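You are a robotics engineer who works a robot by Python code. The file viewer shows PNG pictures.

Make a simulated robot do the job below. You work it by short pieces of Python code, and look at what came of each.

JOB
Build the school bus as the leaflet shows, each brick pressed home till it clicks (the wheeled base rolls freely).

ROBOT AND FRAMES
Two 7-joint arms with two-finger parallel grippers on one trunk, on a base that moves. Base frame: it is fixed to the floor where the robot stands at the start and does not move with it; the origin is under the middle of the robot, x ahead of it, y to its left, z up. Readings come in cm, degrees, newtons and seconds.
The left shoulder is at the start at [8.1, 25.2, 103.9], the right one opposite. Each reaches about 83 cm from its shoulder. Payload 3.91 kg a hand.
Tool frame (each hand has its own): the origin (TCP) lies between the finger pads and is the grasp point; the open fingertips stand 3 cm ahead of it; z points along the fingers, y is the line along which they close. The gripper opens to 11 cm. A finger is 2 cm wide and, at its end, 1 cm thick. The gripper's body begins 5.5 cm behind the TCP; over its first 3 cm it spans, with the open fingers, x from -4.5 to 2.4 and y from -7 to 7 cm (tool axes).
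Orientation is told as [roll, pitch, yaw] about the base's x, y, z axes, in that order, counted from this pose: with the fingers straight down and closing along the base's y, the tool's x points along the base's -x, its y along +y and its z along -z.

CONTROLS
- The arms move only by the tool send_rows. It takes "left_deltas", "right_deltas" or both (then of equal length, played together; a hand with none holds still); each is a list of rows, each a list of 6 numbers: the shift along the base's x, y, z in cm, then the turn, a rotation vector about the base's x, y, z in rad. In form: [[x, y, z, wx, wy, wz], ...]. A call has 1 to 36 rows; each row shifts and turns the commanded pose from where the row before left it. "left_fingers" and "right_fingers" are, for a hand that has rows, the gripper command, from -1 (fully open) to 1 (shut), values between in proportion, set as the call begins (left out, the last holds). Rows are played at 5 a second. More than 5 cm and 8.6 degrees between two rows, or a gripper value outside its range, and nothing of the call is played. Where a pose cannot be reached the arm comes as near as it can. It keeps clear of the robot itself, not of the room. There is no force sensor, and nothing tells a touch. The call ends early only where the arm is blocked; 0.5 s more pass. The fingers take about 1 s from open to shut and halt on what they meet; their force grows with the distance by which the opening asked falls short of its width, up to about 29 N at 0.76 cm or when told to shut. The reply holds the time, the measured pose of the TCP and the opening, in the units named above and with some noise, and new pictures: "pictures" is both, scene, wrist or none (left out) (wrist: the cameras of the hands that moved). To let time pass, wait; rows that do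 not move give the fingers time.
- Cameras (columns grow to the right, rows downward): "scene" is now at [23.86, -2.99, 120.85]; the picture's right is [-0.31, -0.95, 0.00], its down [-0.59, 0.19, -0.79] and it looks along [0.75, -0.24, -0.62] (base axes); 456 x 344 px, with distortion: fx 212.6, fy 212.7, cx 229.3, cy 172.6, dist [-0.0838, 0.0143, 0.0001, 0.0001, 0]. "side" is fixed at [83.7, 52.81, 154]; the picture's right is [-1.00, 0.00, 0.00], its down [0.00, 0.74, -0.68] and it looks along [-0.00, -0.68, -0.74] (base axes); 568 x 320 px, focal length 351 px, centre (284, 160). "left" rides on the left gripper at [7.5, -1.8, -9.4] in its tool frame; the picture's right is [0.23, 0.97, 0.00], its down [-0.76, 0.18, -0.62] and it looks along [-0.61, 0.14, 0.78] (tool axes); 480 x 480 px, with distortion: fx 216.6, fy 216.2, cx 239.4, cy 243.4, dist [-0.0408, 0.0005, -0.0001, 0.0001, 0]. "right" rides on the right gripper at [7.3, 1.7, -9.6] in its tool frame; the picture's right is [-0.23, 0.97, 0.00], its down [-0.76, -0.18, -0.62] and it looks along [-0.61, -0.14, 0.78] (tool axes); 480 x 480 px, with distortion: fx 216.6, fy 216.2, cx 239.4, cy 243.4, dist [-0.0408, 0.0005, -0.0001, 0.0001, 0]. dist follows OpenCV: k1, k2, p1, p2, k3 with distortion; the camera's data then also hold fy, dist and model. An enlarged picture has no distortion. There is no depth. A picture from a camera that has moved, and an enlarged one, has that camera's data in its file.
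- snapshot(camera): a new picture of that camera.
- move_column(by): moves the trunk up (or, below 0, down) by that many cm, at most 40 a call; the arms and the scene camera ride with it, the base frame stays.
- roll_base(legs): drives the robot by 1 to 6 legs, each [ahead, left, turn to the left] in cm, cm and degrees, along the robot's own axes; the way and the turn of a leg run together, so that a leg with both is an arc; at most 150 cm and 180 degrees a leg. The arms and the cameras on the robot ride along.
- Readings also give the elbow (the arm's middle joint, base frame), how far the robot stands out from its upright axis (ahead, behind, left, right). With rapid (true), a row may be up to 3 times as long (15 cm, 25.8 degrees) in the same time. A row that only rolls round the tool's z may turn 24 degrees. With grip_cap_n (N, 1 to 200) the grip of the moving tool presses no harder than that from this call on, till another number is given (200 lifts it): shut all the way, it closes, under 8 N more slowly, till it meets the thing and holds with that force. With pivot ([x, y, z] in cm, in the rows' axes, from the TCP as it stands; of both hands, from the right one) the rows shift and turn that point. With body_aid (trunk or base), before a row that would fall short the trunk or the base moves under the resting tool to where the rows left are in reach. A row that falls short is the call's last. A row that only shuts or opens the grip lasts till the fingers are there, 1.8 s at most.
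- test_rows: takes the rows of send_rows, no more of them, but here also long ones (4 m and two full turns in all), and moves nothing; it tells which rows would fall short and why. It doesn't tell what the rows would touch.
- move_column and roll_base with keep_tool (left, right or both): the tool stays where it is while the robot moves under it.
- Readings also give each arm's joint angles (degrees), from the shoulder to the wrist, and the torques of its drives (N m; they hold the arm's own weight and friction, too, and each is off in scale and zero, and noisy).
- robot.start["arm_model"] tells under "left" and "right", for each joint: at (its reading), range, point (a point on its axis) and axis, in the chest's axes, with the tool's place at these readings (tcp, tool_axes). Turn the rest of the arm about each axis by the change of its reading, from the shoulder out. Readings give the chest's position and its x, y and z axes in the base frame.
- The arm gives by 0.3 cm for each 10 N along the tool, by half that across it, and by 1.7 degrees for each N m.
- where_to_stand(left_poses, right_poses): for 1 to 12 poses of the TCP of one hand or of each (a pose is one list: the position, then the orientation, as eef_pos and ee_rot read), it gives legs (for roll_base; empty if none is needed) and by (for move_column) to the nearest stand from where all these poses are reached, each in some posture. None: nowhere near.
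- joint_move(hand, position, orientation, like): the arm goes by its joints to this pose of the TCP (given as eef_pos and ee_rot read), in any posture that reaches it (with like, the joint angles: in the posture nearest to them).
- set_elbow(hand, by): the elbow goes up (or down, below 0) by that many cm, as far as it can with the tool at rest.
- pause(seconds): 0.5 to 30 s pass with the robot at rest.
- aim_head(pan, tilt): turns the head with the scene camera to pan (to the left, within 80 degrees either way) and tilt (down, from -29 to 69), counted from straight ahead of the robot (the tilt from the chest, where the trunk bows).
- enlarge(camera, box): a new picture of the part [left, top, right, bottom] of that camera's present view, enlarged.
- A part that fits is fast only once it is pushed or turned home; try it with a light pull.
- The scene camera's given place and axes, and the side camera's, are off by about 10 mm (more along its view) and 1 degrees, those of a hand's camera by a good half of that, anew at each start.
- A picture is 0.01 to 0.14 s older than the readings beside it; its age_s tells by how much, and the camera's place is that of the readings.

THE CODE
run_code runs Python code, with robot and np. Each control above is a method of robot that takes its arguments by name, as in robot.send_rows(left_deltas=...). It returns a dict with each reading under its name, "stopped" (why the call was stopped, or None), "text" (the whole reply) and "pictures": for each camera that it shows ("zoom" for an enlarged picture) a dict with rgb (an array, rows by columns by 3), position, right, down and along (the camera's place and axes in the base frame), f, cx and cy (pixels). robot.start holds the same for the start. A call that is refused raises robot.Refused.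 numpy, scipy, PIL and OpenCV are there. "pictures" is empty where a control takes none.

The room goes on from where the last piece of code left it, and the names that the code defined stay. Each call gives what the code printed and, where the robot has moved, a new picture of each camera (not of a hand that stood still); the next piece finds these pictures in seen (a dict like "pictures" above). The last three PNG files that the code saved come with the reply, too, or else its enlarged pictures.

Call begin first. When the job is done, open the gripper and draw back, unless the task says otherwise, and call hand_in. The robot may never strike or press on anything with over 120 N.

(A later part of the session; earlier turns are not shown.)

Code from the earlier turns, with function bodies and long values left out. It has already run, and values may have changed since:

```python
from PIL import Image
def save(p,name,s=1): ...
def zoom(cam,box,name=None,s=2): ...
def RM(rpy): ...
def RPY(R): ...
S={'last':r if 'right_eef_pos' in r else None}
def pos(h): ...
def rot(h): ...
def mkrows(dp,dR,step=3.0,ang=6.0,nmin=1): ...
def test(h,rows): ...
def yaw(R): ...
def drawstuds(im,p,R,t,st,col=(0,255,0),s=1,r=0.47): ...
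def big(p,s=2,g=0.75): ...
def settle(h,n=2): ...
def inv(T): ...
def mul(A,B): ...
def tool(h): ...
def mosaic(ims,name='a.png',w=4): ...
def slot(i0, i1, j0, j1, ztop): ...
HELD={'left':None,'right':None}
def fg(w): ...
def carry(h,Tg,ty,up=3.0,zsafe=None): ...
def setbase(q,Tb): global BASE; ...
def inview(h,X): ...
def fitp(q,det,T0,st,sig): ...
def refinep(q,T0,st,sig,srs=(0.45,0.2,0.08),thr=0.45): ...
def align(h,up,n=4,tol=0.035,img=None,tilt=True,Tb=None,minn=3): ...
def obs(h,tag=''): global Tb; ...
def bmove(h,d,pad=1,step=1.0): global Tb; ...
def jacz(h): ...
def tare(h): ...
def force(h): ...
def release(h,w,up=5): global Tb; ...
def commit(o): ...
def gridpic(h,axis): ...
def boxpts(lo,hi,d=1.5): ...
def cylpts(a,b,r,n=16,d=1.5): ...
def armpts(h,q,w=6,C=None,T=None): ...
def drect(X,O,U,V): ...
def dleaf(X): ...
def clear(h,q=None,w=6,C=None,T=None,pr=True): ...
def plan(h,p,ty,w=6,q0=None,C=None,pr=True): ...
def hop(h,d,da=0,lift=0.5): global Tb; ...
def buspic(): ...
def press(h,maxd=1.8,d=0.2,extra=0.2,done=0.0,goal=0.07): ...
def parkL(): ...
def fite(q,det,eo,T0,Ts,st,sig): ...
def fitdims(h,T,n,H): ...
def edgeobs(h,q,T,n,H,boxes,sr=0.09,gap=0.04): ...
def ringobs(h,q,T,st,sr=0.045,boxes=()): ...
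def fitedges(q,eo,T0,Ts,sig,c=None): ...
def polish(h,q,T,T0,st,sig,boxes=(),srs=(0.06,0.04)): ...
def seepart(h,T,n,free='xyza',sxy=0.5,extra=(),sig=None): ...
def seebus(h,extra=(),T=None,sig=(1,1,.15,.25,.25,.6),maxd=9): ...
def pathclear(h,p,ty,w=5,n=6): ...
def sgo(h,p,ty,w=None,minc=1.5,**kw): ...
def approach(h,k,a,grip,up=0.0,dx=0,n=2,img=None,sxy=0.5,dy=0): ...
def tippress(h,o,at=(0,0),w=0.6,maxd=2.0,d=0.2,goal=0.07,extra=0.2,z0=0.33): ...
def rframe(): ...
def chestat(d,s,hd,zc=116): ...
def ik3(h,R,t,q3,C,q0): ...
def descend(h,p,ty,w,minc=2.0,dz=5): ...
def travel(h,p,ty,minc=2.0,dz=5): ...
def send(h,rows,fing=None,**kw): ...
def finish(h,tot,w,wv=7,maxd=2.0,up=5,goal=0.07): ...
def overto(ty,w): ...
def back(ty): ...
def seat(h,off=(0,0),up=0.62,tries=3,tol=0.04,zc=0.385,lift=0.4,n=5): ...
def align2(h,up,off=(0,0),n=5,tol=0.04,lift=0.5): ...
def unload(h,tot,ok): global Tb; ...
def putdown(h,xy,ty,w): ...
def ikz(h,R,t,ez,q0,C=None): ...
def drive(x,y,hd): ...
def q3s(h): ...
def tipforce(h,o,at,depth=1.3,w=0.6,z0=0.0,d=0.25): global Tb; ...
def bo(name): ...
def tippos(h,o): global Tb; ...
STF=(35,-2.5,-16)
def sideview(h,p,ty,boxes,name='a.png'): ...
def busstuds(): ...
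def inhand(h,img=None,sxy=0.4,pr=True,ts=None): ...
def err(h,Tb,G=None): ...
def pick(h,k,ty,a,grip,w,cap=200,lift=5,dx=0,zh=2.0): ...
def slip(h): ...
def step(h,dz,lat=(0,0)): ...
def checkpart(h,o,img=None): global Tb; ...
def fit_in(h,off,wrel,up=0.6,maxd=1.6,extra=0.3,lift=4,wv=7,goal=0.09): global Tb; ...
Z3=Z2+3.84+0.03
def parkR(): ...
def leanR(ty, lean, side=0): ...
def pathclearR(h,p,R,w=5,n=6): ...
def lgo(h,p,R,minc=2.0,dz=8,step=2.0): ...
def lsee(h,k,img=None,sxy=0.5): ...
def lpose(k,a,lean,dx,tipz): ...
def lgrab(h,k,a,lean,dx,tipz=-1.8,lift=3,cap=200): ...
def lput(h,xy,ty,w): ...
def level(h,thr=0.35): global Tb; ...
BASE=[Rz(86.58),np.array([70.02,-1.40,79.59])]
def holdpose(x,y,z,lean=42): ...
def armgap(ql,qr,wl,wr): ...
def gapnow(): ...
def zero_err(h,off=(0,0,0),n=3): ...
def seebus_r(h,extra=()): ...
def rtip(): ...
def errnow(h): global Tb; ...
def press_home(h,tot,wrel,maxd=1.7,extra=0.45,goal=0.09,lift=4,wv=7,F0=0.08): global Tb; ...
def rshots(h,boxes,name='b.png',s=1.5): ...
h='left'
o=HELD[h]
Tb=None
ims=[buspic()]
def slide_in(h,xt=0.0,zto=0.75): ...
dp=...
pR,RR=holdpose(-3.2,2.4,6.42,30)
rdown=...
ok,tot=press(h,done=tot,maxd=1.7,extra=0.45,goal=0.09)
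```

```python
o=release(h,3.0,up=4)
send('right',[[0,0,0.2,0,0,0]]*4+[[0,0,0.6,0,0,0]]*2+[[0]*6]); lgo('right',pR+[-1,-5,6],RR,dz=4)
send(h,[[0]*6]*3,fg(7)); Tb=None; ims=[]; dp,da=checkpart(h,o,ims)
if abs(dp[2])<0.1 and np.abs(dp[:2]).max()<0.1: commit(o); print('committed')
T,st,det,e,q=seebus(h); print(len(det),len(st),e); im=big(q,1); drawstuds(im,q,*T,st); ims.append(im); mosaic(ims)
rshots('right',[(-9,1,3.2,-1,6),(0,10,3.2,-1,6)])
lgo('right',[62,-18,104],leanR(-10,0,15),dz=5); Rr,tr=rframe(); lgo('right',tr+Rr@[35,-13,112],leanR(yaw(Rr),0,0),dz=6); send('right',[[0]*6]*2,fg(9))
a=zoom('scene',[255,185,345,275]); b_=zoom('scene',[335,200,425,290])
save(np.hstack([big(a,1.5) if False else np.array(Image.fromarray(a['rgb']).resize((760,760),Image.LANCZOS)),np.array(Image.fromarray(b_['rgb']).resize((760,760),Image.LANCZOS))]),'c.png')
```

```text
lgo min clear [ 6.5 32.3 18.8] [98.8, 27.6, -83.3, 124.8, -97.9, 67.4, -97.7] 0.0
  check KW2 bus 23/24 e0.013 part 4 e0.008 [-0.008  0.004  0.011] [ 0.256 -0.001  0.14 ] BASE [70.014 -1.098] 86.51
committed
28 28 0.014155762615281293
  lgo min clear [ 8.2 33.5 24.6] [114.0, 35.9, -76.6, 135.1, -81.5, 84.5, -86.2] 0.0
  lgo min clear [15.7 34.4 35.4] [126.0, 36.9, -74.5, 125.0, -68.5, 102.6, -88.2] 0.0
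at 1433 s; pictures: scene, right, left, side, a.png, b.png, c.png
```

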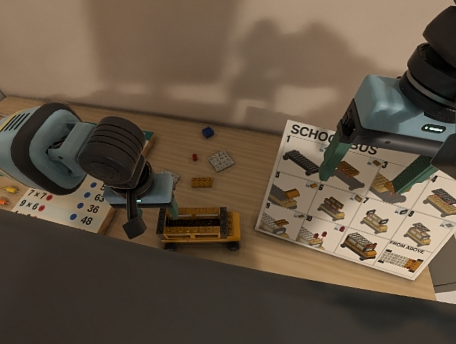

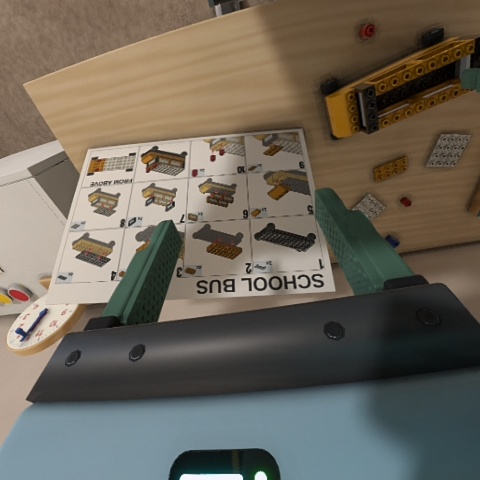

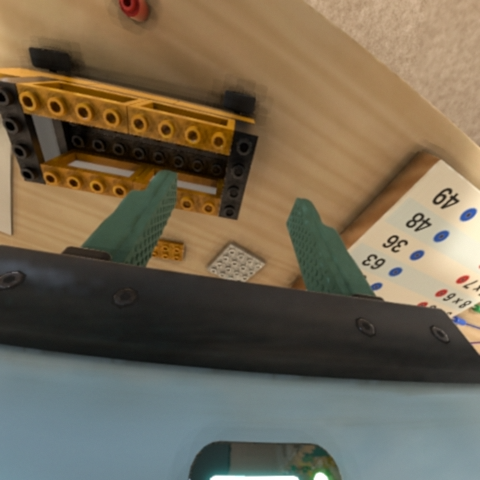

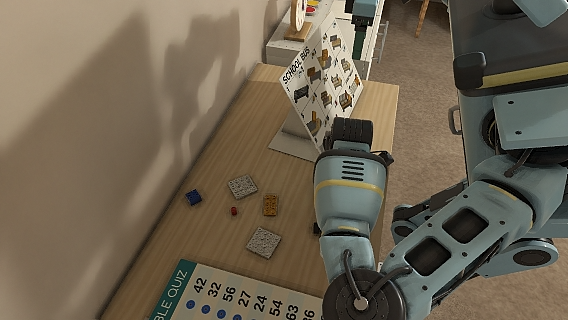

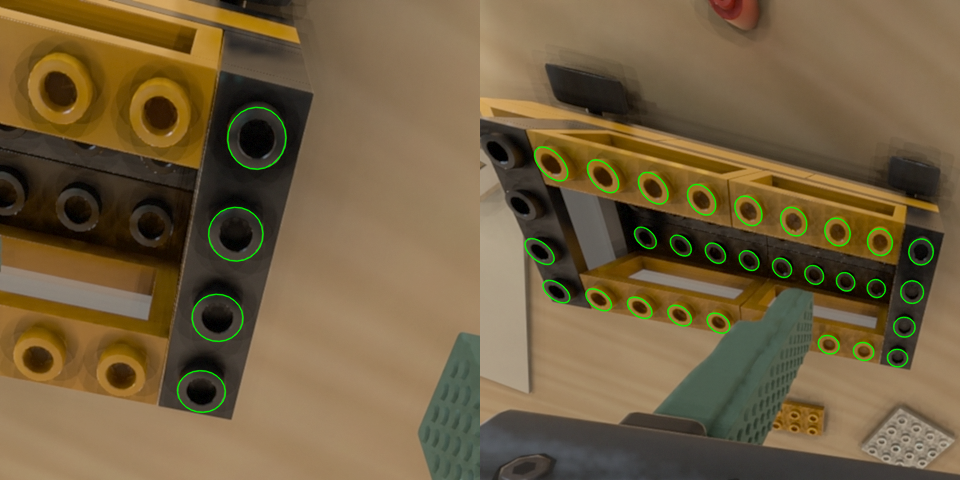

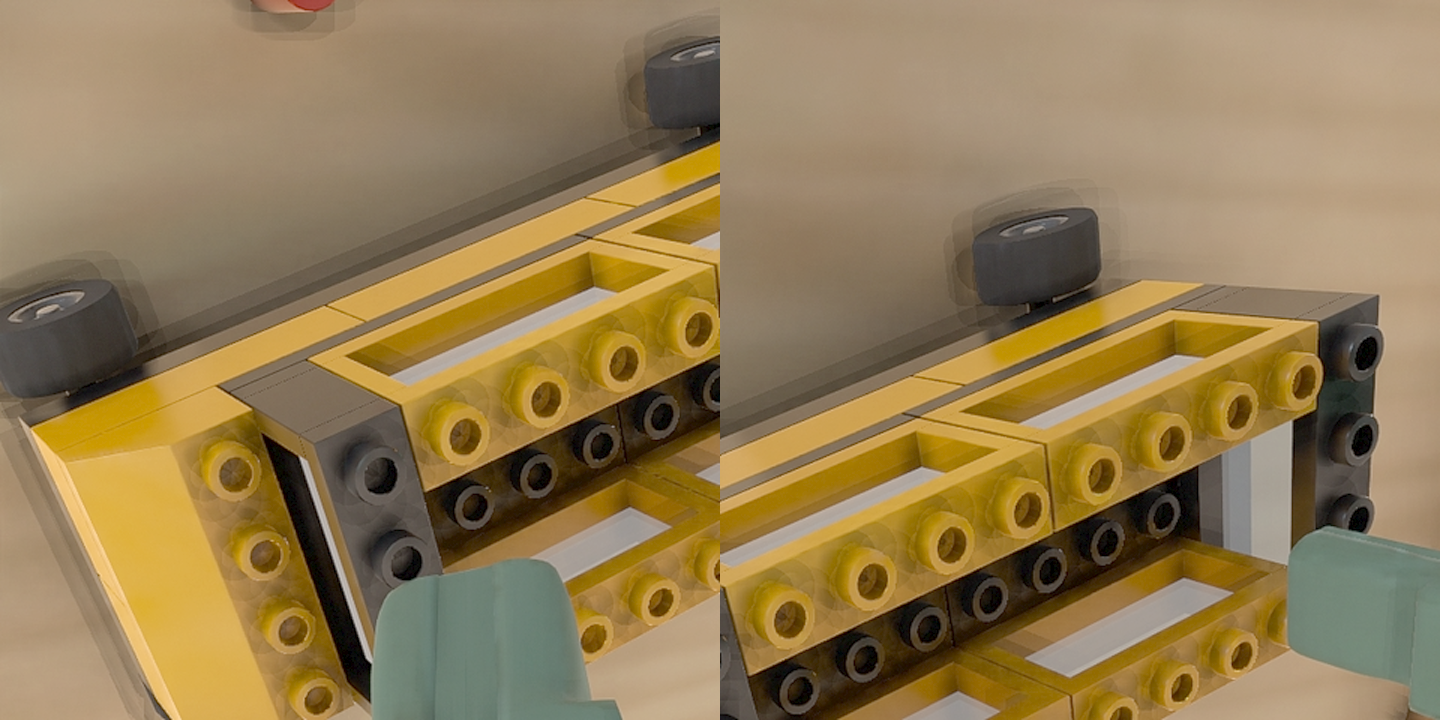

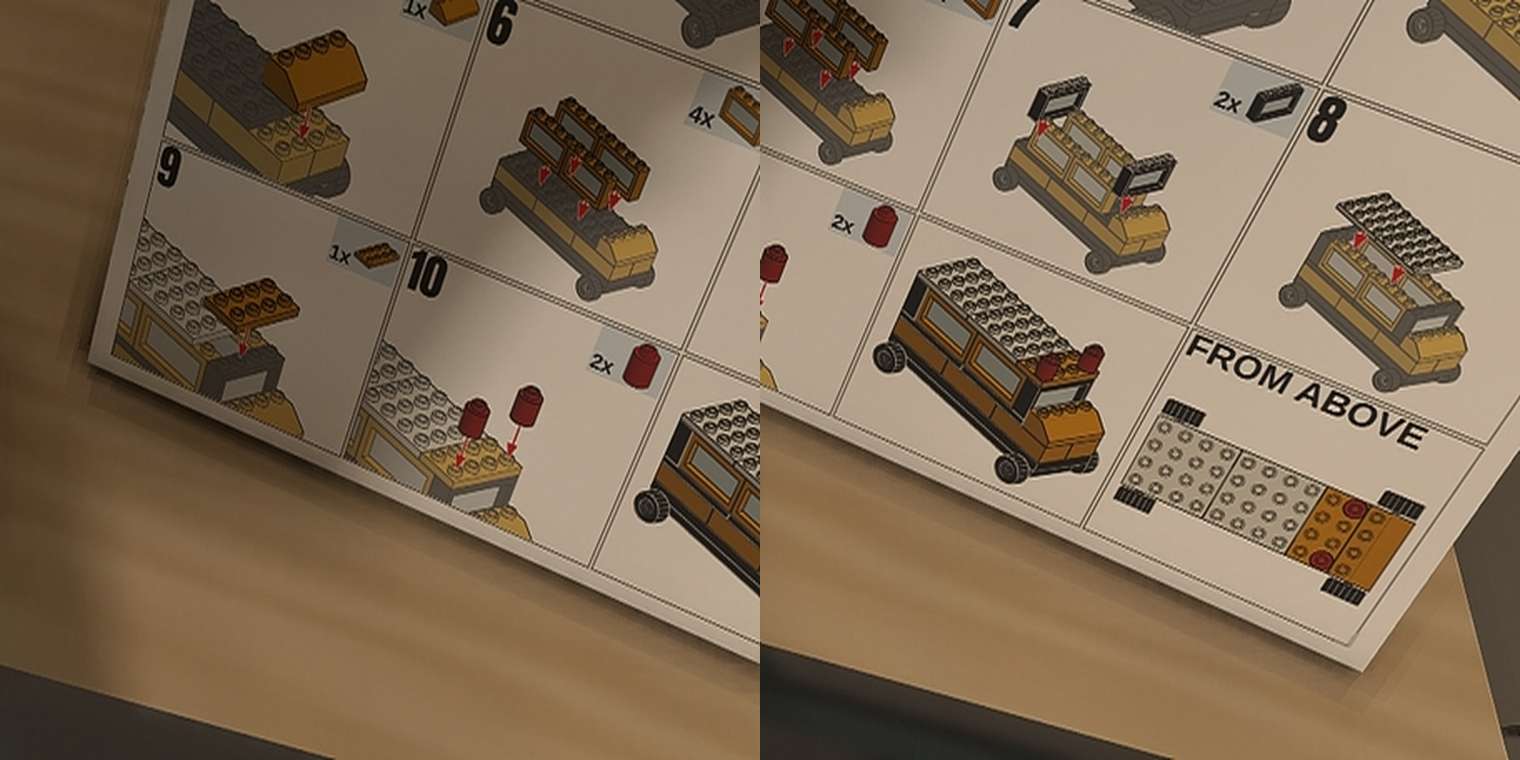

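```python
h='left'; travel(h,[78,10,95],-20,dz=8)
ims=pick(h,'G1',-28,0,0.47,8.0,cap=200,lift=6); mosaic(ims)
```

```text
travel min clear [21.206 31.492 22.593] [98.5, 57.9, -74.7, 129.0, 84.2, -96.4, 66.0] 6.93
  travel min clear [22.776 22.364 16.579] [93.8, 52.2, -79.3, 105.7, 76.1, -87.6, 40.5] 7.94
  travel min clear [24.196 22.229 11.556] [89.0, 50.5, -80.9, 102.0, 71.9, -82.9, 39.8] 7.94
  G1 16 off [-0.001 -0.077  0.392] [0.034 0.012 0.129] 0.005
  G1 16 off [ 0.048  0.012 -0.021] [0.018 0.007 0.169] 0.005
  G1 16 off [0.029 0.015 0.226] [ 0.118 -0.104  0.157] 0.006
  G1 16 off [0.027 0.021 0.036] [ 0.032 -0.017  0.136] 0.005
  width 6.26
  held 16 [ 0.014 -0.041  2.156] ang [-0.17   0.037  0.089] 0.006 w 6.26
at 1444 s; pictures: scene, left, side, a.png
```

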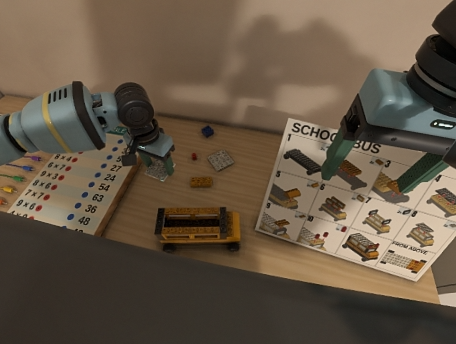

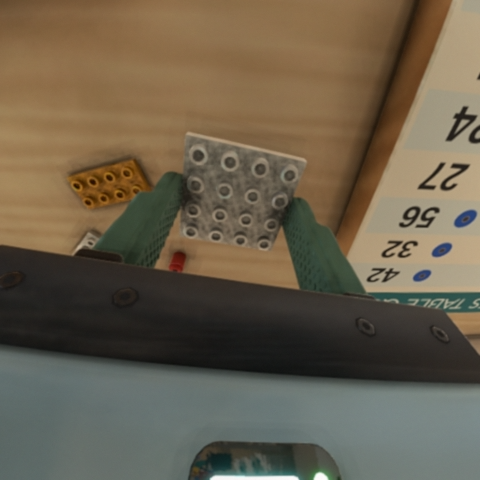

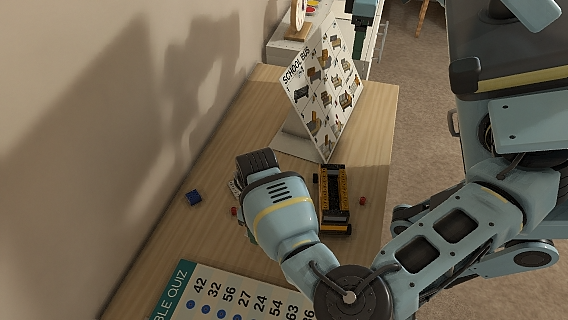

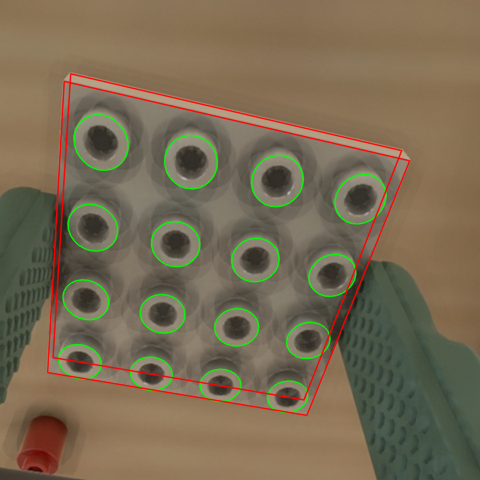

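```python
Z4=Z3+0.64
travel(h,[86,9,94],-20,dz=8); travel(h,[72,5.5,94],-3.5,dz=8)
carry(h,slot(0,3,0,3,Z4),-3.5,up=2.0); Tb=None; print(errnow(h),S['nd']); setbase(S['q'],Tb); print(BASE[1])
level(h); ok,tot=seat(h,(0,0),up=0.62,tries=2,tol=0.05); print(ok,tot); save(buspic(),'a.png')
```

```text
travel min clear [23.525 22.915 18.847] [99.3, 52.3, -75.3, 111.2, 81.8, -95.5, 53.5] 6.26
  travel min clear [18.772 29.428 23.392] [96.6, 48.9, -76.2, 136.5, 81.7, -98.6, 98.0] 6.26
(array([ 0.059, -0.078,  1.993]), array([ 0.012,  0.499, -0.199])) 13/15
[70.108 -1.138 79.59 ]
  level [ 0.048 -0.077  1.986] [-0.006  0.003 -0.174]
  align it2 n13/15 [-0.036  0.025  0.571] [ 0.014 -0.024 -0.12 ]
Traceback (most recent call last):
  File "code171", line 4, in <module>
    level(h); ok,tot=seat(h,(0,0),up=0.62,tries=2,tol=0.05); print(ok,tot); save(buspic(),'a.png')
                     ~~~~^^^^^^^^^^^^^^^^^^^^^^^^^^^^^^^^^^
  File "code94", line 6, in seat
    dp,da=step(h,-0.15); tot+=0.15; cmd+=0.15
          ~~~~^^^^^^^^^
  File "code129", line 12, in step
    dp,da=errnow(h)
          ~~~~~~^^^
  File "code155", line 15, in errnow
    if moved>0.3: S['q']=q; S['st']=st; S['nd']=len(det); setbase(q,Tb); raise RuntimeError(f'bus has moved by {sh}: {len(det)}/{len(st)}')
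                                                                         ^^^^^^^^^^^^^^^^^^^^^^^^^^^^^^^^^^^^^^^^^^^^^^^^^^^^^^^^^^^^^^^^^^
RuntimeError: bus has moved by -1.6: 11/14
at 1454 s; pictures: scene, left, side, 3256_zoom.png, 3257_zoom.png, 3258_zoom.png
```

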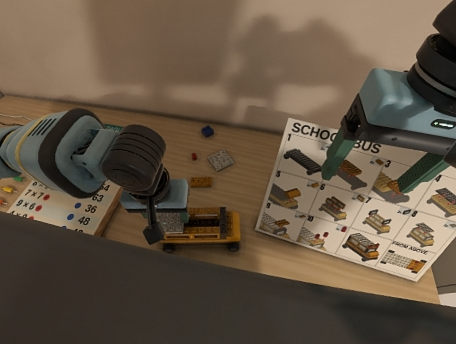

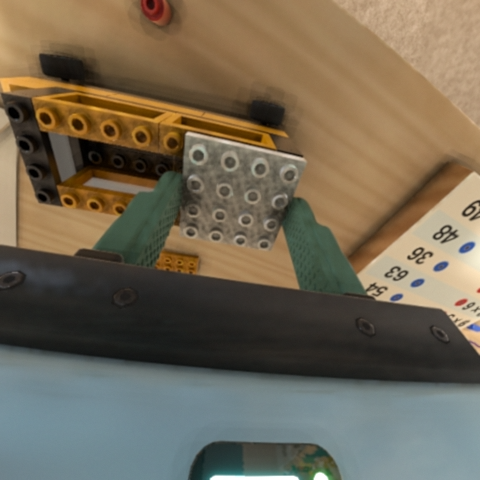

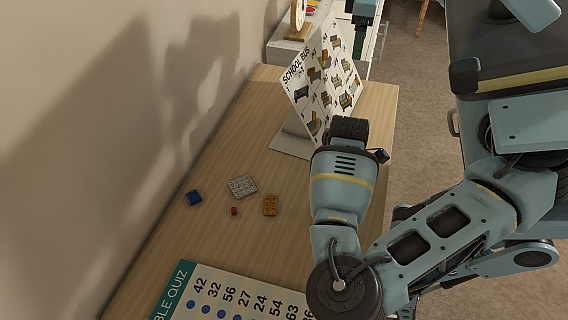

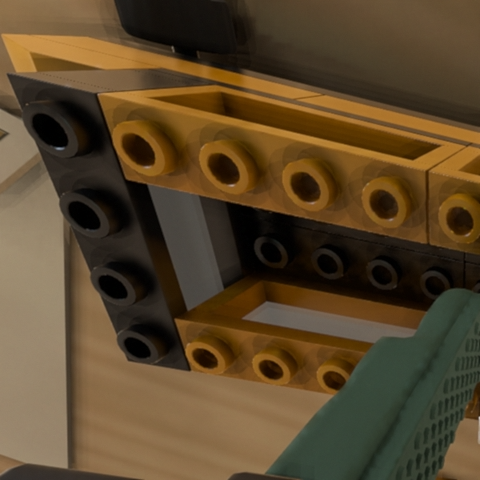

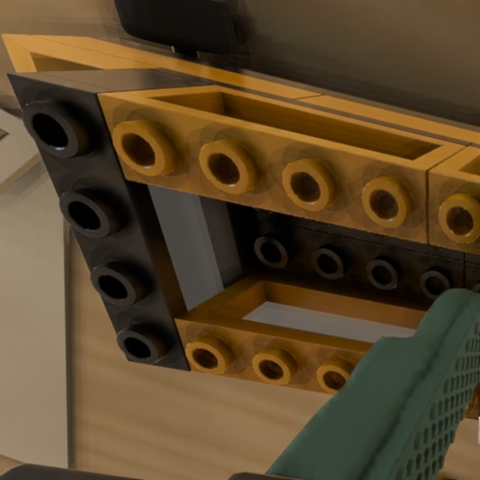

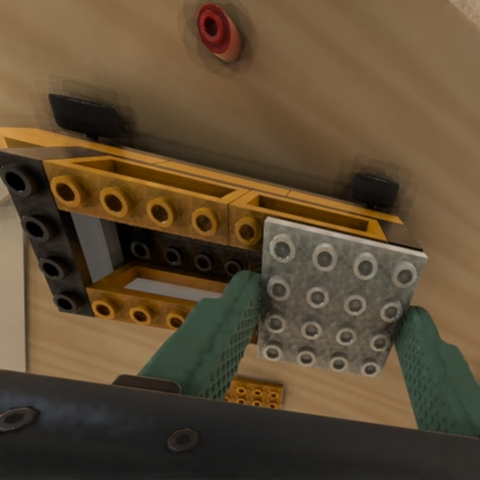

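```python
BASE=[BASE[0],np.array([70.108,-1.138,79.59])]
def errnow(h):
    global Tb
    Tb,st,det,e,q=seebus(h,T=Tb)
    S['q']=q; S['st']=st; S['nd']=f'{len(det)}/{len(st)}'
    if len(det)<3 or e>0.04 or len(det)<0.6*len(st): raise RuntimeError(f'poor bus fit {len(det)}/{len(st)} {e}')
    return err(h,Tb)
Tb=None; print(errnow(h),S['nd']); ims=[buspic()]
ok,tot=seat(h,(0,0),up=0.6,tries=2,tol=0.05); print(ok,tot); ims.append(buspic()); mosaic(ims); setbase(S['q'],Tb); print(BASE[1])
```

```text
(array([-0.049, -0.056,  0.394]), array([-0.03 ,  0.003, -0.131])) 12/15
  align it4 n11/15 [ 0.037 -0.018  0.692] [-0.023 -0.01  -0.117]
  -0.15 hz2.16 F0 n12/16 [ 0.03 -0.02  0.48] [-0.1 -0.  -0.1]
  -0.15 hz2.16 F1 n12/15 [ 0.02 -0.02  0.37] [-0.  -0.  -0.1]
  -0.15 hz2.17 F4 n12/15 [ 0.02 -0.02  0.34] [-0.1  0.  -0.1]
  -0.15 hz2.16 F7 n13/15 [ 0.02 -0.02  0.32] [-0.1  0.1 -0.1]
True 0.24796341557262608
[70.042 -1.175 79.59 ]
at 1459 s; pictures: scene, side, a.png
```

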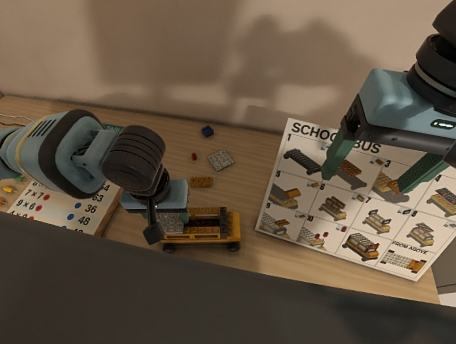

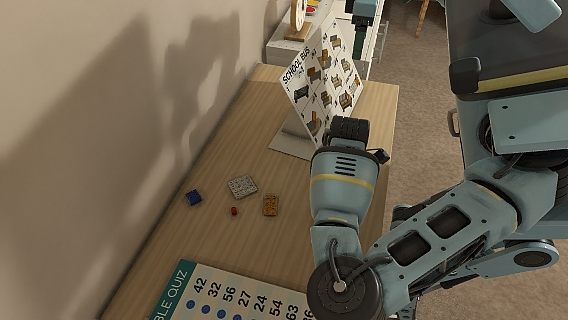

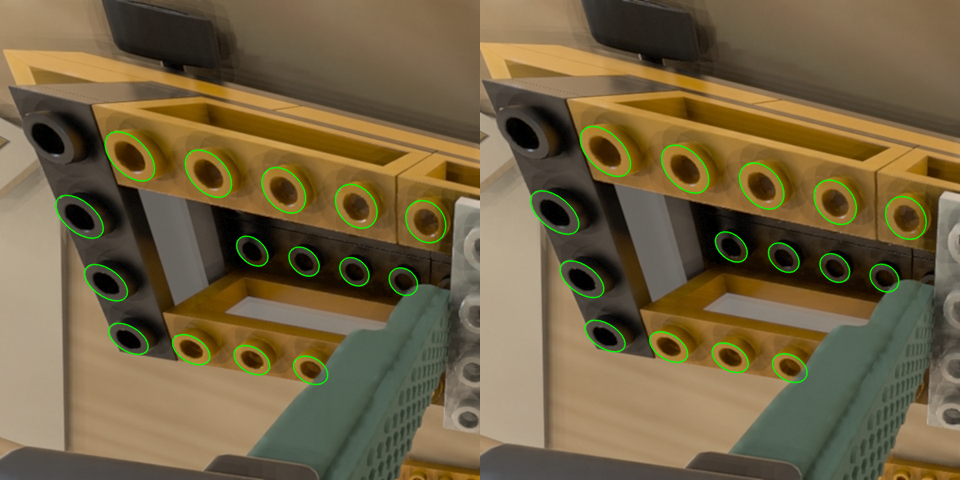

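```python
o=press_home(h,tot,7.4,maxd=2.0,extra=0.3,goal=0.07,F0=0.1,wv=9)
```

```text
-0.20 hz2.16 F11 n11/15 [ 0.03 -0.01  0.31] [-0.1  0.1 -0.1]
  -0.20 hz2.16 F17 n12/15 [ 0.03 -0.02  0.29] [-0.2  0.1 -0.1]
  -0.20 hz2.16 F21 n12/15 [ 0.03 -0.02  0.27] [-0.2  0.1 -0.1]
  -0.20 hz2.15 F19 n13/15 [ 0.02 -0.02  0.01] [-0.1 -0.1 -0.1]
  -0.30 hz2.14 F26 n11/15 [ 0.03 -0.02 -0.01] [ 0.   0.2 -0.1]
True 1.35
  unloaded F 3
  check G1 bus 14/15 e0.010 part 16 e0.006 [ 0.009 -0.019 -0.023] [ 0.323  0.148 -0.084] BASE [70.031 -1.034] 86.58
committed G1
  all studs 31 31 0.013
at 1466 s; pictures: scene, left, side, a.png
```

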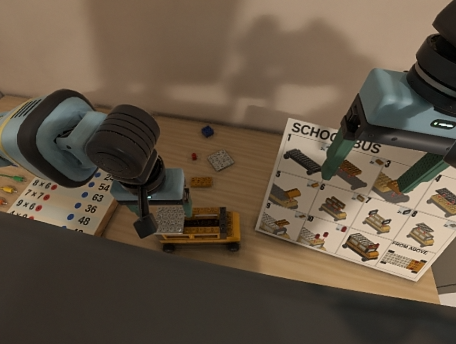

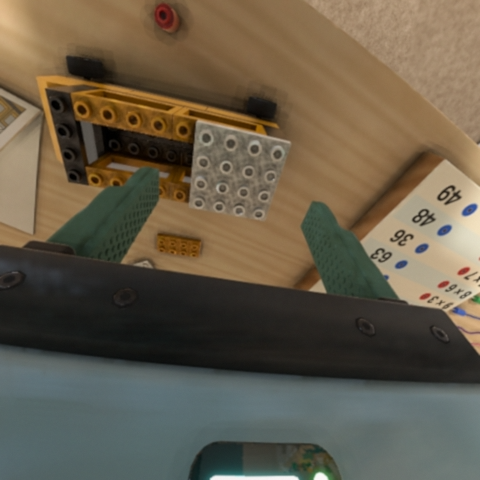

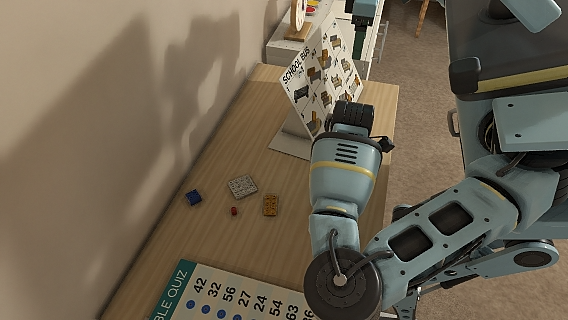

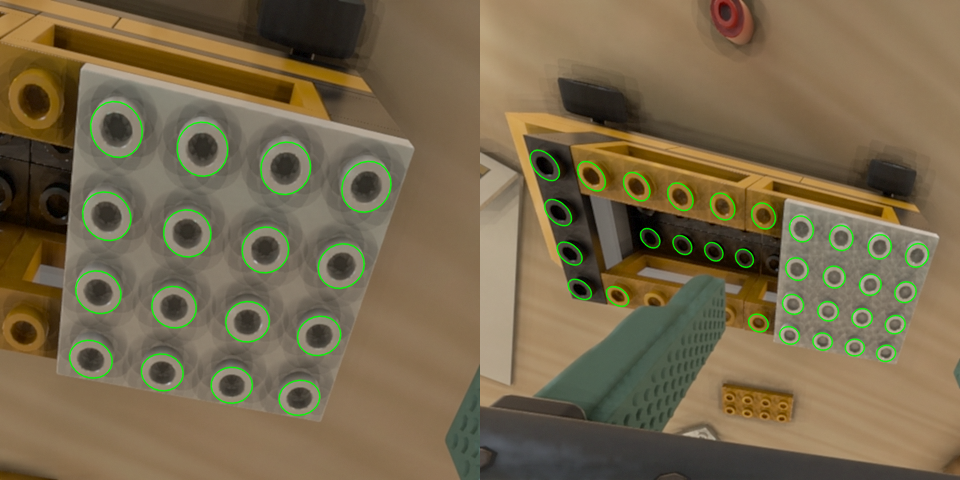

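```python
travel(h,[82,2,95],-45,dz=8)
c,q_,e=plan(h,[94.1,-7.4,79.2],-62.5,8); t=test(h,mkrows(np.array([94.1,-7.4,79.2])-pos(h),RM([0,0,-62.5])@rot(h).T)); print(t)
assert e<0.1 and 'every row' in t
ims=pick(h,'G2',-62.5,0,0.47,8.0,cap=200,lift=6); mosaic(ims); q3s(h)
```

```text
travel min clear [15.292 25.078 23.446] [101.4, 41.9, -76.9, 113.6, 82.7, -97.8, 41.3] 9.0
[94.1, -7.4, 79.2] -62.5 ik err 0.0  clear leaf 12.0 wrist wall 10.7 body table 8.7 body [ 95.  17. -86.  63.  73. -80.   1.]
every row is in reach
  travel min clear [11.592 10.515 16.575] [100.7, 19.5, -82.9, 69.8, 76.7, -87.6, 3.6] 7.99
  travel min clear [11.644 10.718 11.448] [96.2, 18.1, -84.0, 66.4, 73.6, -83.1, 2.2] 7.99
  G2 16 off [-0.119 -0.005  0.279] [0.22  0.015 0.121] 0.004
  G2 16 off [ 0.05  -0.003  0.002] [-0.024 -0.1   -0.345] 0.004
  G2 16 off [ 0.066 -0.005  0.365] [-0.101 -0.307 -0.37 ] 0.005
  G2 16 off [-0.01   0.059 -0.066] [0.019 0.365 0.172] 0.005
  G2 16 off [-0.025 -0.121  0.038] [-0.033 -0.195  0.182] 0.005
  width 6.27
  held 16 [-0.011 -0.042  2.192] ang [ 0.082 -0.266  0.04 ] 0.006 w 6.27
[94. -8. 85.] [ 99.  19. -83.  68.  76. -86.   3.] [ 79.  19. 107.]
at 1479 s; pictures: scene, left, side, a.png
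```

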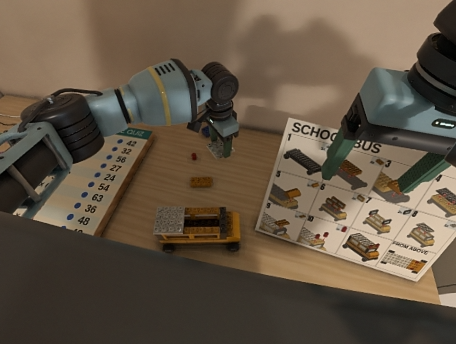

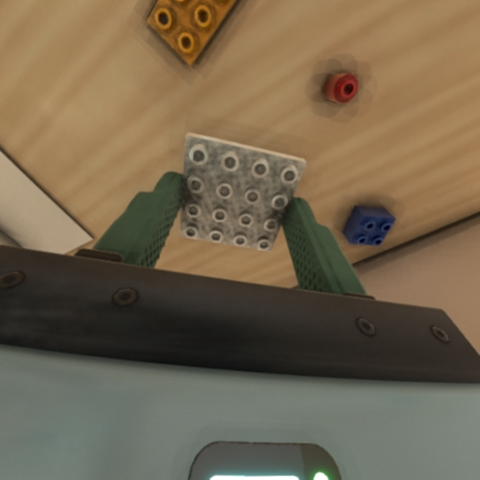

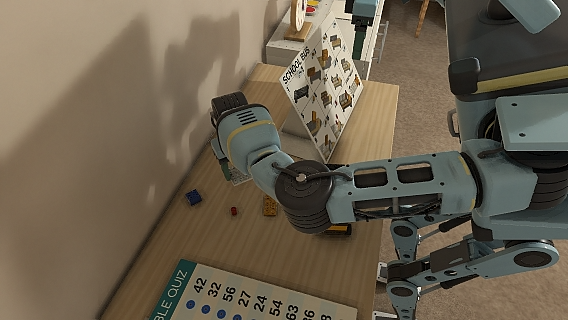

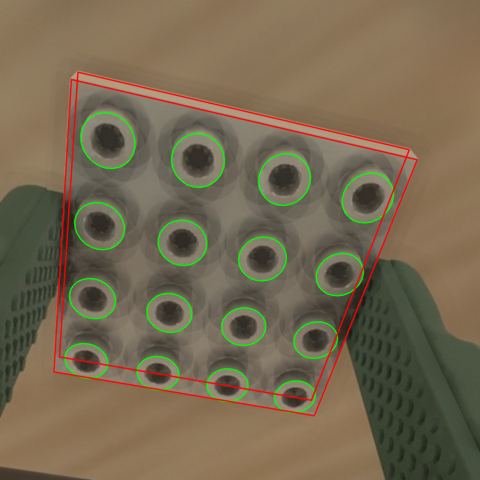

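```python
travel(h,[88,-3,94],-75,dz=8); travel(h,[71,-1,94],-93.4,dz=8)
carry(h,slot(4,7,0,3,Z4),-93.4,up=2.0); Tb=None; print(errnow(h),S['nd']); setbase(S['q'],Tb); print(BASE[1])
level(h); ok,tot=seat(h,(-0.03,0),up=0.8,tries=2,tol=0.045); print(ok,tot); save(buspic(),'a.png')
```

```text
travel min clear [11.853 13.889 19.104] [104.2, 31.7, -80.1, 95.0, 81.5, -95.4, 3.3] 6.27
  travel min clear [13.325 22.91  23.339] [102.0, 36.1, -82.2, 130.4, 82.2, -96.9, 16.0] 6.27
(array([-0.003, -0.04 ,  2.077]), array([-0.192,  0.34 ,  0.176])) 13/13
[70.017 -1.027 79.59 ]
  level [-0.003 -0.04   2.077] [-0.198  0.333  0.182]
  align it3 n16/16 [-0.011 -0.026  0.81 ] [-0.243  0.405  0.116]
  -0.15 hz2.20 F-1 n16/16 [-0.07 -0.01  0.69] [-0.3  0.6  0.1]
  -0.15 hz2.20 F-1 n16/16 [-0.07 -0.01  0.57] [-0.4  0.5  0.1]
  -0.15 hz2.20 F-0 n16/16 [-0.01  0.01  0.35] [-0.3  0.6  0. ]
  -0.15 hz2.20 F3 n16/16 [-0.01  0.01  0.32] [-0.3  0.6  0. ]
  -0.15 hz2.20 F5 n16/16 [-0.01  0.01  0.3 ] [-0.4  0.6  0. ]
True 0.2795848183434312
at 1492 s; pictures: scene, left, side, a.png
```

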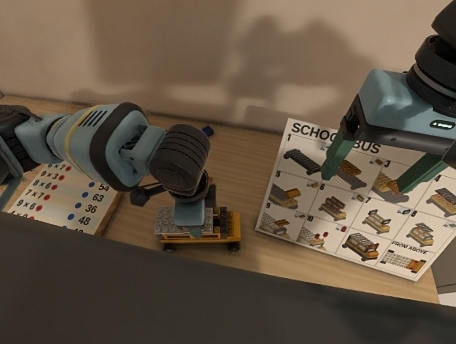

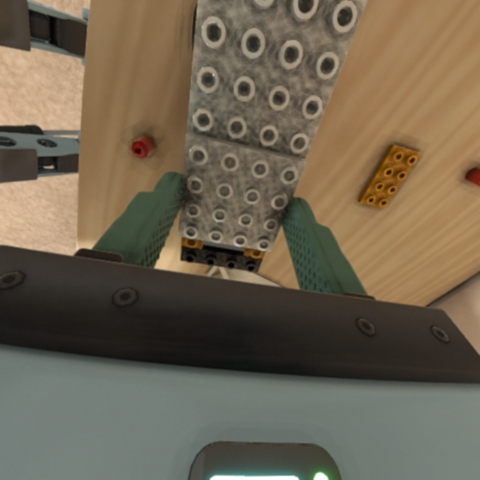

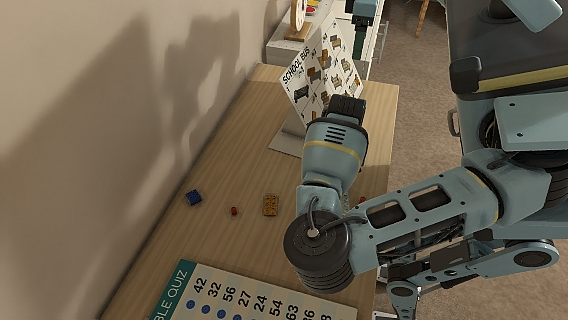

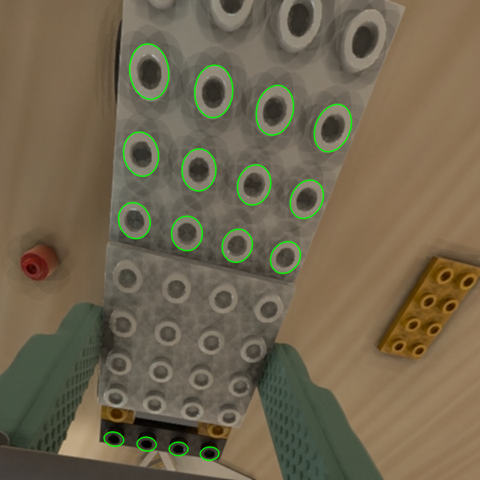

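```python
o=press_home(h,tot,7.6,maxd=2.0,extra=0.35,goal=0.07,F0=0.1,wv=9)
```

```text
-0.20 hz2.20 F10 n16/16 [-0.01  0.01  0.28] [-0.4  0.7  0. ]
  -0.20 hz2.20 F13 n16/16 [-0.01  0.01  0.27] [-0.5  0.7 -0. ]
  -0.20 hz2.20 F16 n16/16 [-0.01  0.02  0.24] [-0.5  0.8 -0. ]
  -0.20 hz2.20 F17 n16/16 [-0.01  0.01  0.01] [-0.4  0.6 -0. ]
  -0.35 hz2.16 F23 n18/18 [-0.02 -0.   -0.03] [-0.2  0.2  0.1]
True 1.43
  unloaded F -1
  check G2 bus 18/18 e0.011 part 16 e0.005 [-0.007  0.005 -0.005] [-0.049  0.018  0.042] BASE [70.026 -0.92 ] 86.56
committed G2
  all studs 33 34 0.009
at 1499 s; pictures: scene, left, side, a.png
```

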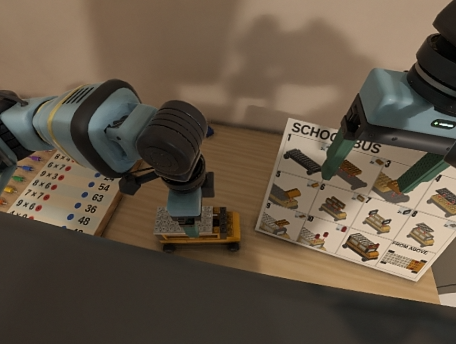

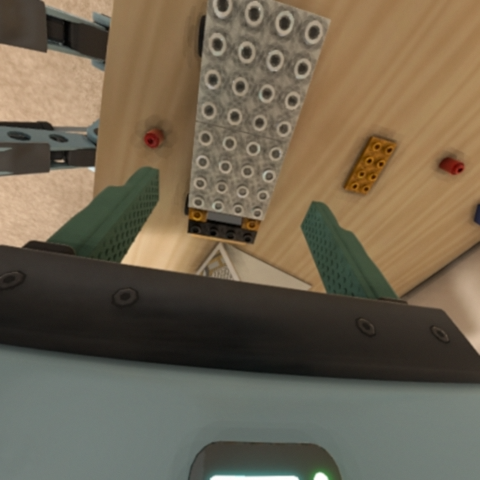

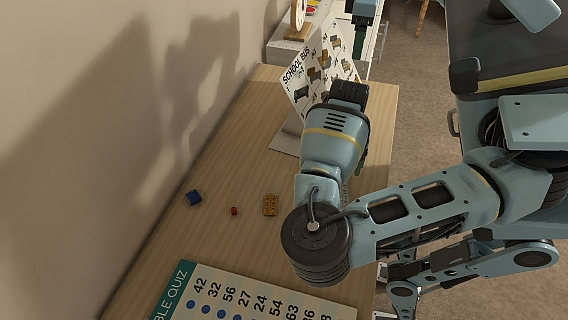

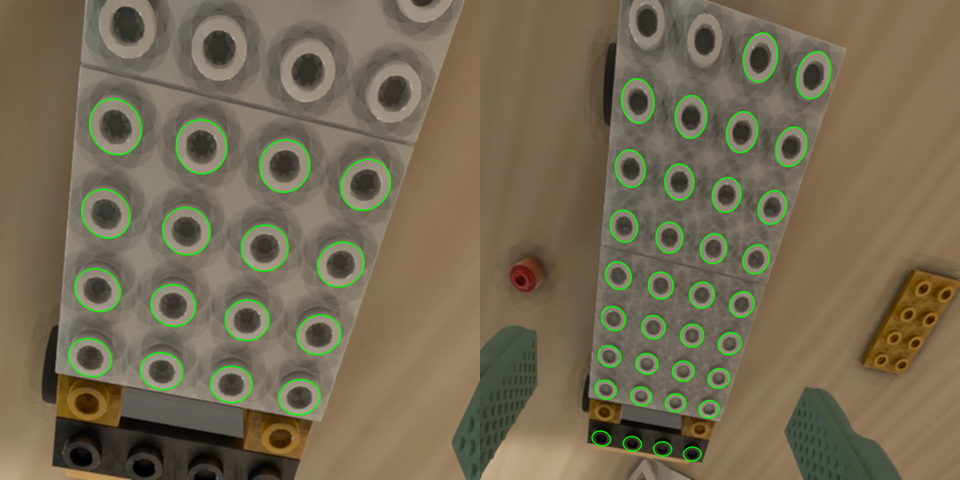

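```python
travel(h,[82,0,94],-30,dz=8)
ims=pick(h,'YP',-3.3,90,0.47,8.0,cap=200,lift=6,dx=0.2)
travel(h,[84,0,94],-30,dz=8); travel(h,[71,-4,94],-93.4,dz=8)
carry(h,slot(8,9,0,3,Z4),-93.4,up=2.0); Tb=None; print(errnow(h),S['nd']); setbase(S['q'],Tb); print(BASE[1])
level(h); ok,tot=seat(h,(-0.03,0),up=0.8,tries=2,tol=0.045); print(ok,tot); ims.append(buspic()); mosaic(ims)
```

```text
travel min clear [12.994 24.503 22.691] [101.5, 38.9, -78.0, 111.7, 81.4, -97.2, 57.4] 8.98
  travel min clear [13.325 20.758 16.436] [95.2, 35.6, -80.4, 100.0, 73.9, -90.7, 76.0] 7.98
  travel min clear [13.261 20.432 11.39 ] [90.7, 34.1, -82.1, 95.7, 69.5, -86.0, 73.9] 7.98
  YP 8 off [-0.039 -0.23   0.098] [-0.095  0.22  -0.092] 0.005
  YP 8 off [-0.051  0.006 -0.004] [-0.001  0.001 -0.107] 0.005
  YP 8 off [-0.016 -0.042  0.256] [-0.083 -0.203 -0.049] 0.005
  YP 8 off [-0.032  0.057  0.026] [ 0.005 -0.014 -0.037] 0.005
  width 6.27
  held 8 [ 0.163 -0.044  2.168] ang [-0.389  0.152 90.016] 0.006 w 6.27
  travel min clear [13.679 21.571 19.047] [101.8, 38.4, -77.8, 107.7, 81.4, -96.9, 53.8] 6.27
  travel min clear [12.651 26.471 23.296] [102.0, 30.5, -82.0, 125.8, 82.0, -97.6, 17.0] 6.27
(array([0.258, 0.005, 1.863]), array([0.131, 0.741, 0.093])) 17/17
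[70.055 -0.954 79.59 ]
  level [0.232 0.033 1.859] [-0.321 -0.345  0.059]
  align it2 n16/16 [-0.041  0.017  0.825] [-0.335 -0.425  0.057]
  -0.15 hz2.18 F-0 n16/16 [-0.06 -0.08  0.7 ] [-0.5 -0.6  0.1]
  -0.15 hz2.18 F2 n16/16 [-0.06 -0.08  0.58] [-0.4 -0.6  0.1]
  -0.15 hz2.18 F-0 n16/16 [-0.16 -0.07  0.45] [-0.4 -0.6  0.1]
  -0.15 hz2.18 F4 n16/16 [-0.16 -0.07  0.42] [-0.3 -0.4  0.1]
  -0.15 hz2.18 F7 n16/16 [-0.16 -0.08  0.42] [-0.2 -0.3  0.1]
  not captured
  align it1 n16/16 [0.01  0.014 0.812] [-0.453 -0.558  0.085]
  -0.15 hz2.18 F1 n16/16 [0.02 0.03 0.7 ] [-0.4 -0.6  0. ]
  -0.15 hz2.18 F1 n16/16 [-0.01  0.03  0.49] [-0.4 -0.7  0.1]
  -0.15 hz2.18 F1 n16/16 [-0.03  0.01  0.38] [-0.4 -0.6  0.1]
  -0.15 hz2.18 F5 n16/16 [-0.04  0.01  0.32] [-0.4 -0.4  0. ]
  -0.15 hz2.18 F8 n16/16 [-0.03  0.01  0.3 ] [-0.5 -0.4  0. ]
True 0.27788352854248555
at 1528 s; pictures: scene, left, side, a.png
```

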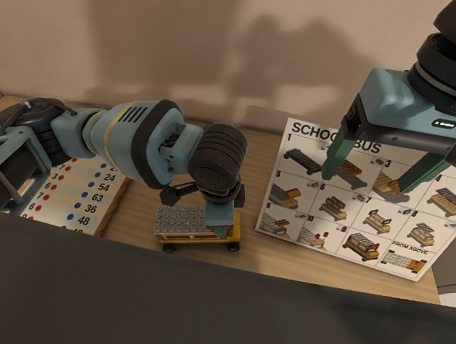

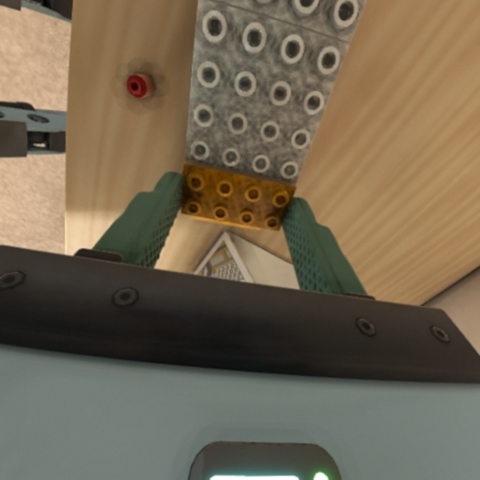

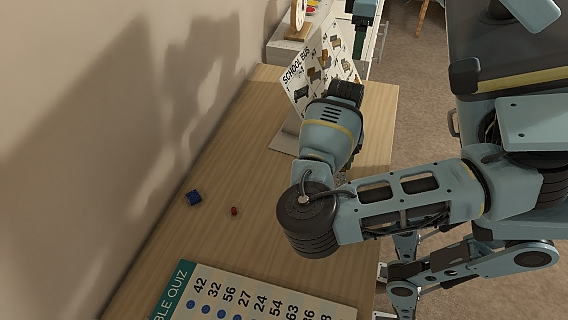

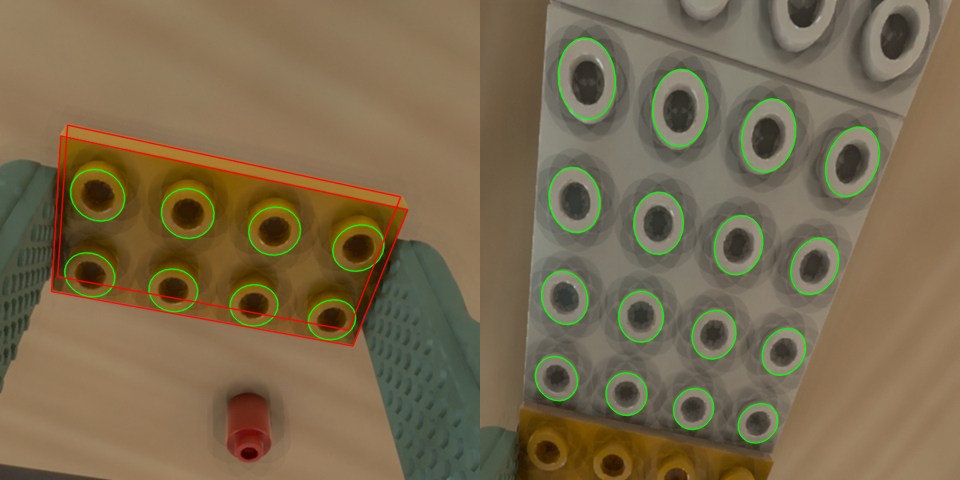

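```python
o=press_home(h,tot,7.6,maxd=1.8,extra=0.4,goal=0.07,F0=0.1,wv=9)
```

```text
-0.20 hz2.18 F9 n16/16 [-0.03  0.01  0.29] [-0.5 -0.2 -0. ]
  -0.20 hz2.18 F13 n16/16 [-0.03  0.01  0.22] [-0.5 -0.2 -0. ]
  -0.20 hz2.18 F14 n16/16 [-0.03  0.01  0.04] [-0.5 -0.  -0. ]
  -0.40 hz2.17 F21 n16/16 [-0.02  0.01 -0.  ] [-0.2  0.4 -0. ]
True 1.28
  unloaded F 0
  check YP bus 18/18 e0.008 part 8 e0.005 [-0.014  0.006  0.027] [-0.033 -0.735  0.024] BASE [70.028 -0.909] 86.57
committed YP
  all studs 26 26 0.009
at 1535 s; pictures: scene, left, side, a.png
```

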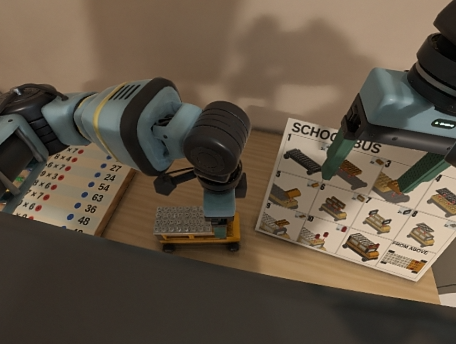

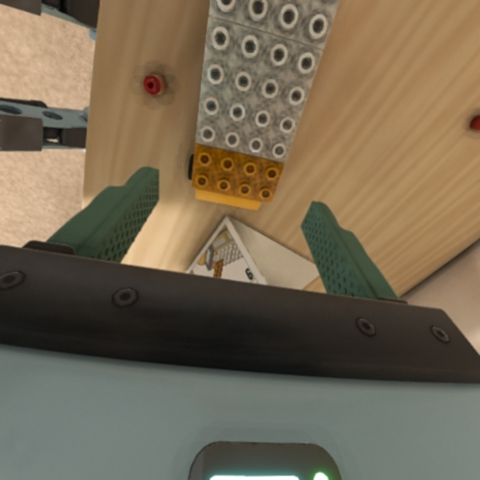

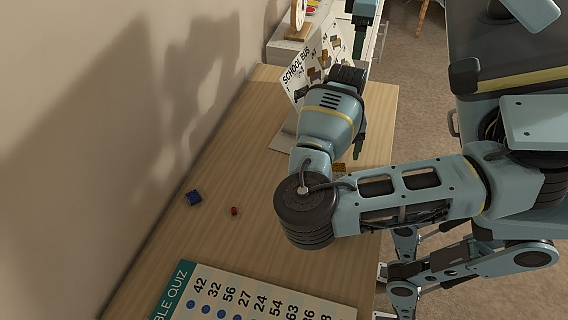

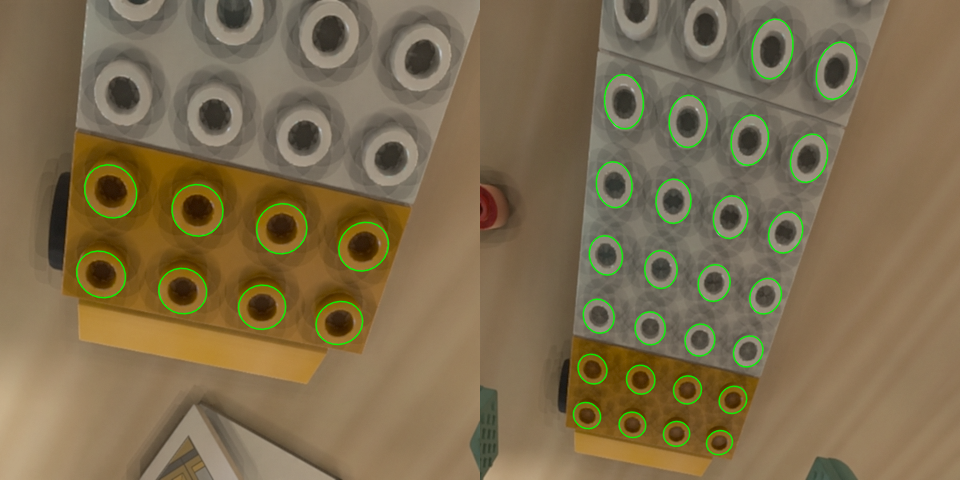

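```python
Tb=mul(inv(tool(h)),BASE); send(h,[[0]*6]*3,fg(3.9))
for nm,x in [('YP',0.0),('G2',-1.6),('G2',1.6),('G1',-1.6),('G1',0.8)]:
    tipforce(h,bo(nm),(x,0),depth=1.3,w=3.9,d=0.33); setbase(S['q'],Tb); print('   ',BASE[1][:2],S['nd'],len(S['st']))
save(buspic(),'a.png')
```

```text
tip YP [ 0.05 -0.05] 0N:0.10 5N:0.01 12N:0.01 23N:0.01 27N:0.01 31N:0.01
    [70.014 -0.907] 21 21
  tip G2 [-1.62 -0.04] 1N:0.10 9N:0.02 15N:0.02 22N:0.01 29N:0.01
    [70.114 -1.047] 25 25
  tip G2 [ 1.54 -0.  ] -0N:0.05 6N:0.03 13N:0.02 24N:0.02 29N:0.02
    [69.963 -0.932] 28 28
  tip G1 [-1.52  0.06] -1N:0.05 6N:0.03 14N:0.03 22N:0.02 29N:0.02 32N:0.02
    [70.051 -1.116] 20 20
  tip G1 [ 0.83 -0.05] -1N:0.05 6N:0.04 15N:0.04 22N:0.04 31N:0.03 34N:0.03
    [69.941 -1.159] 17 17
at 1569 s; pictures: scene, left, side, a.png
```

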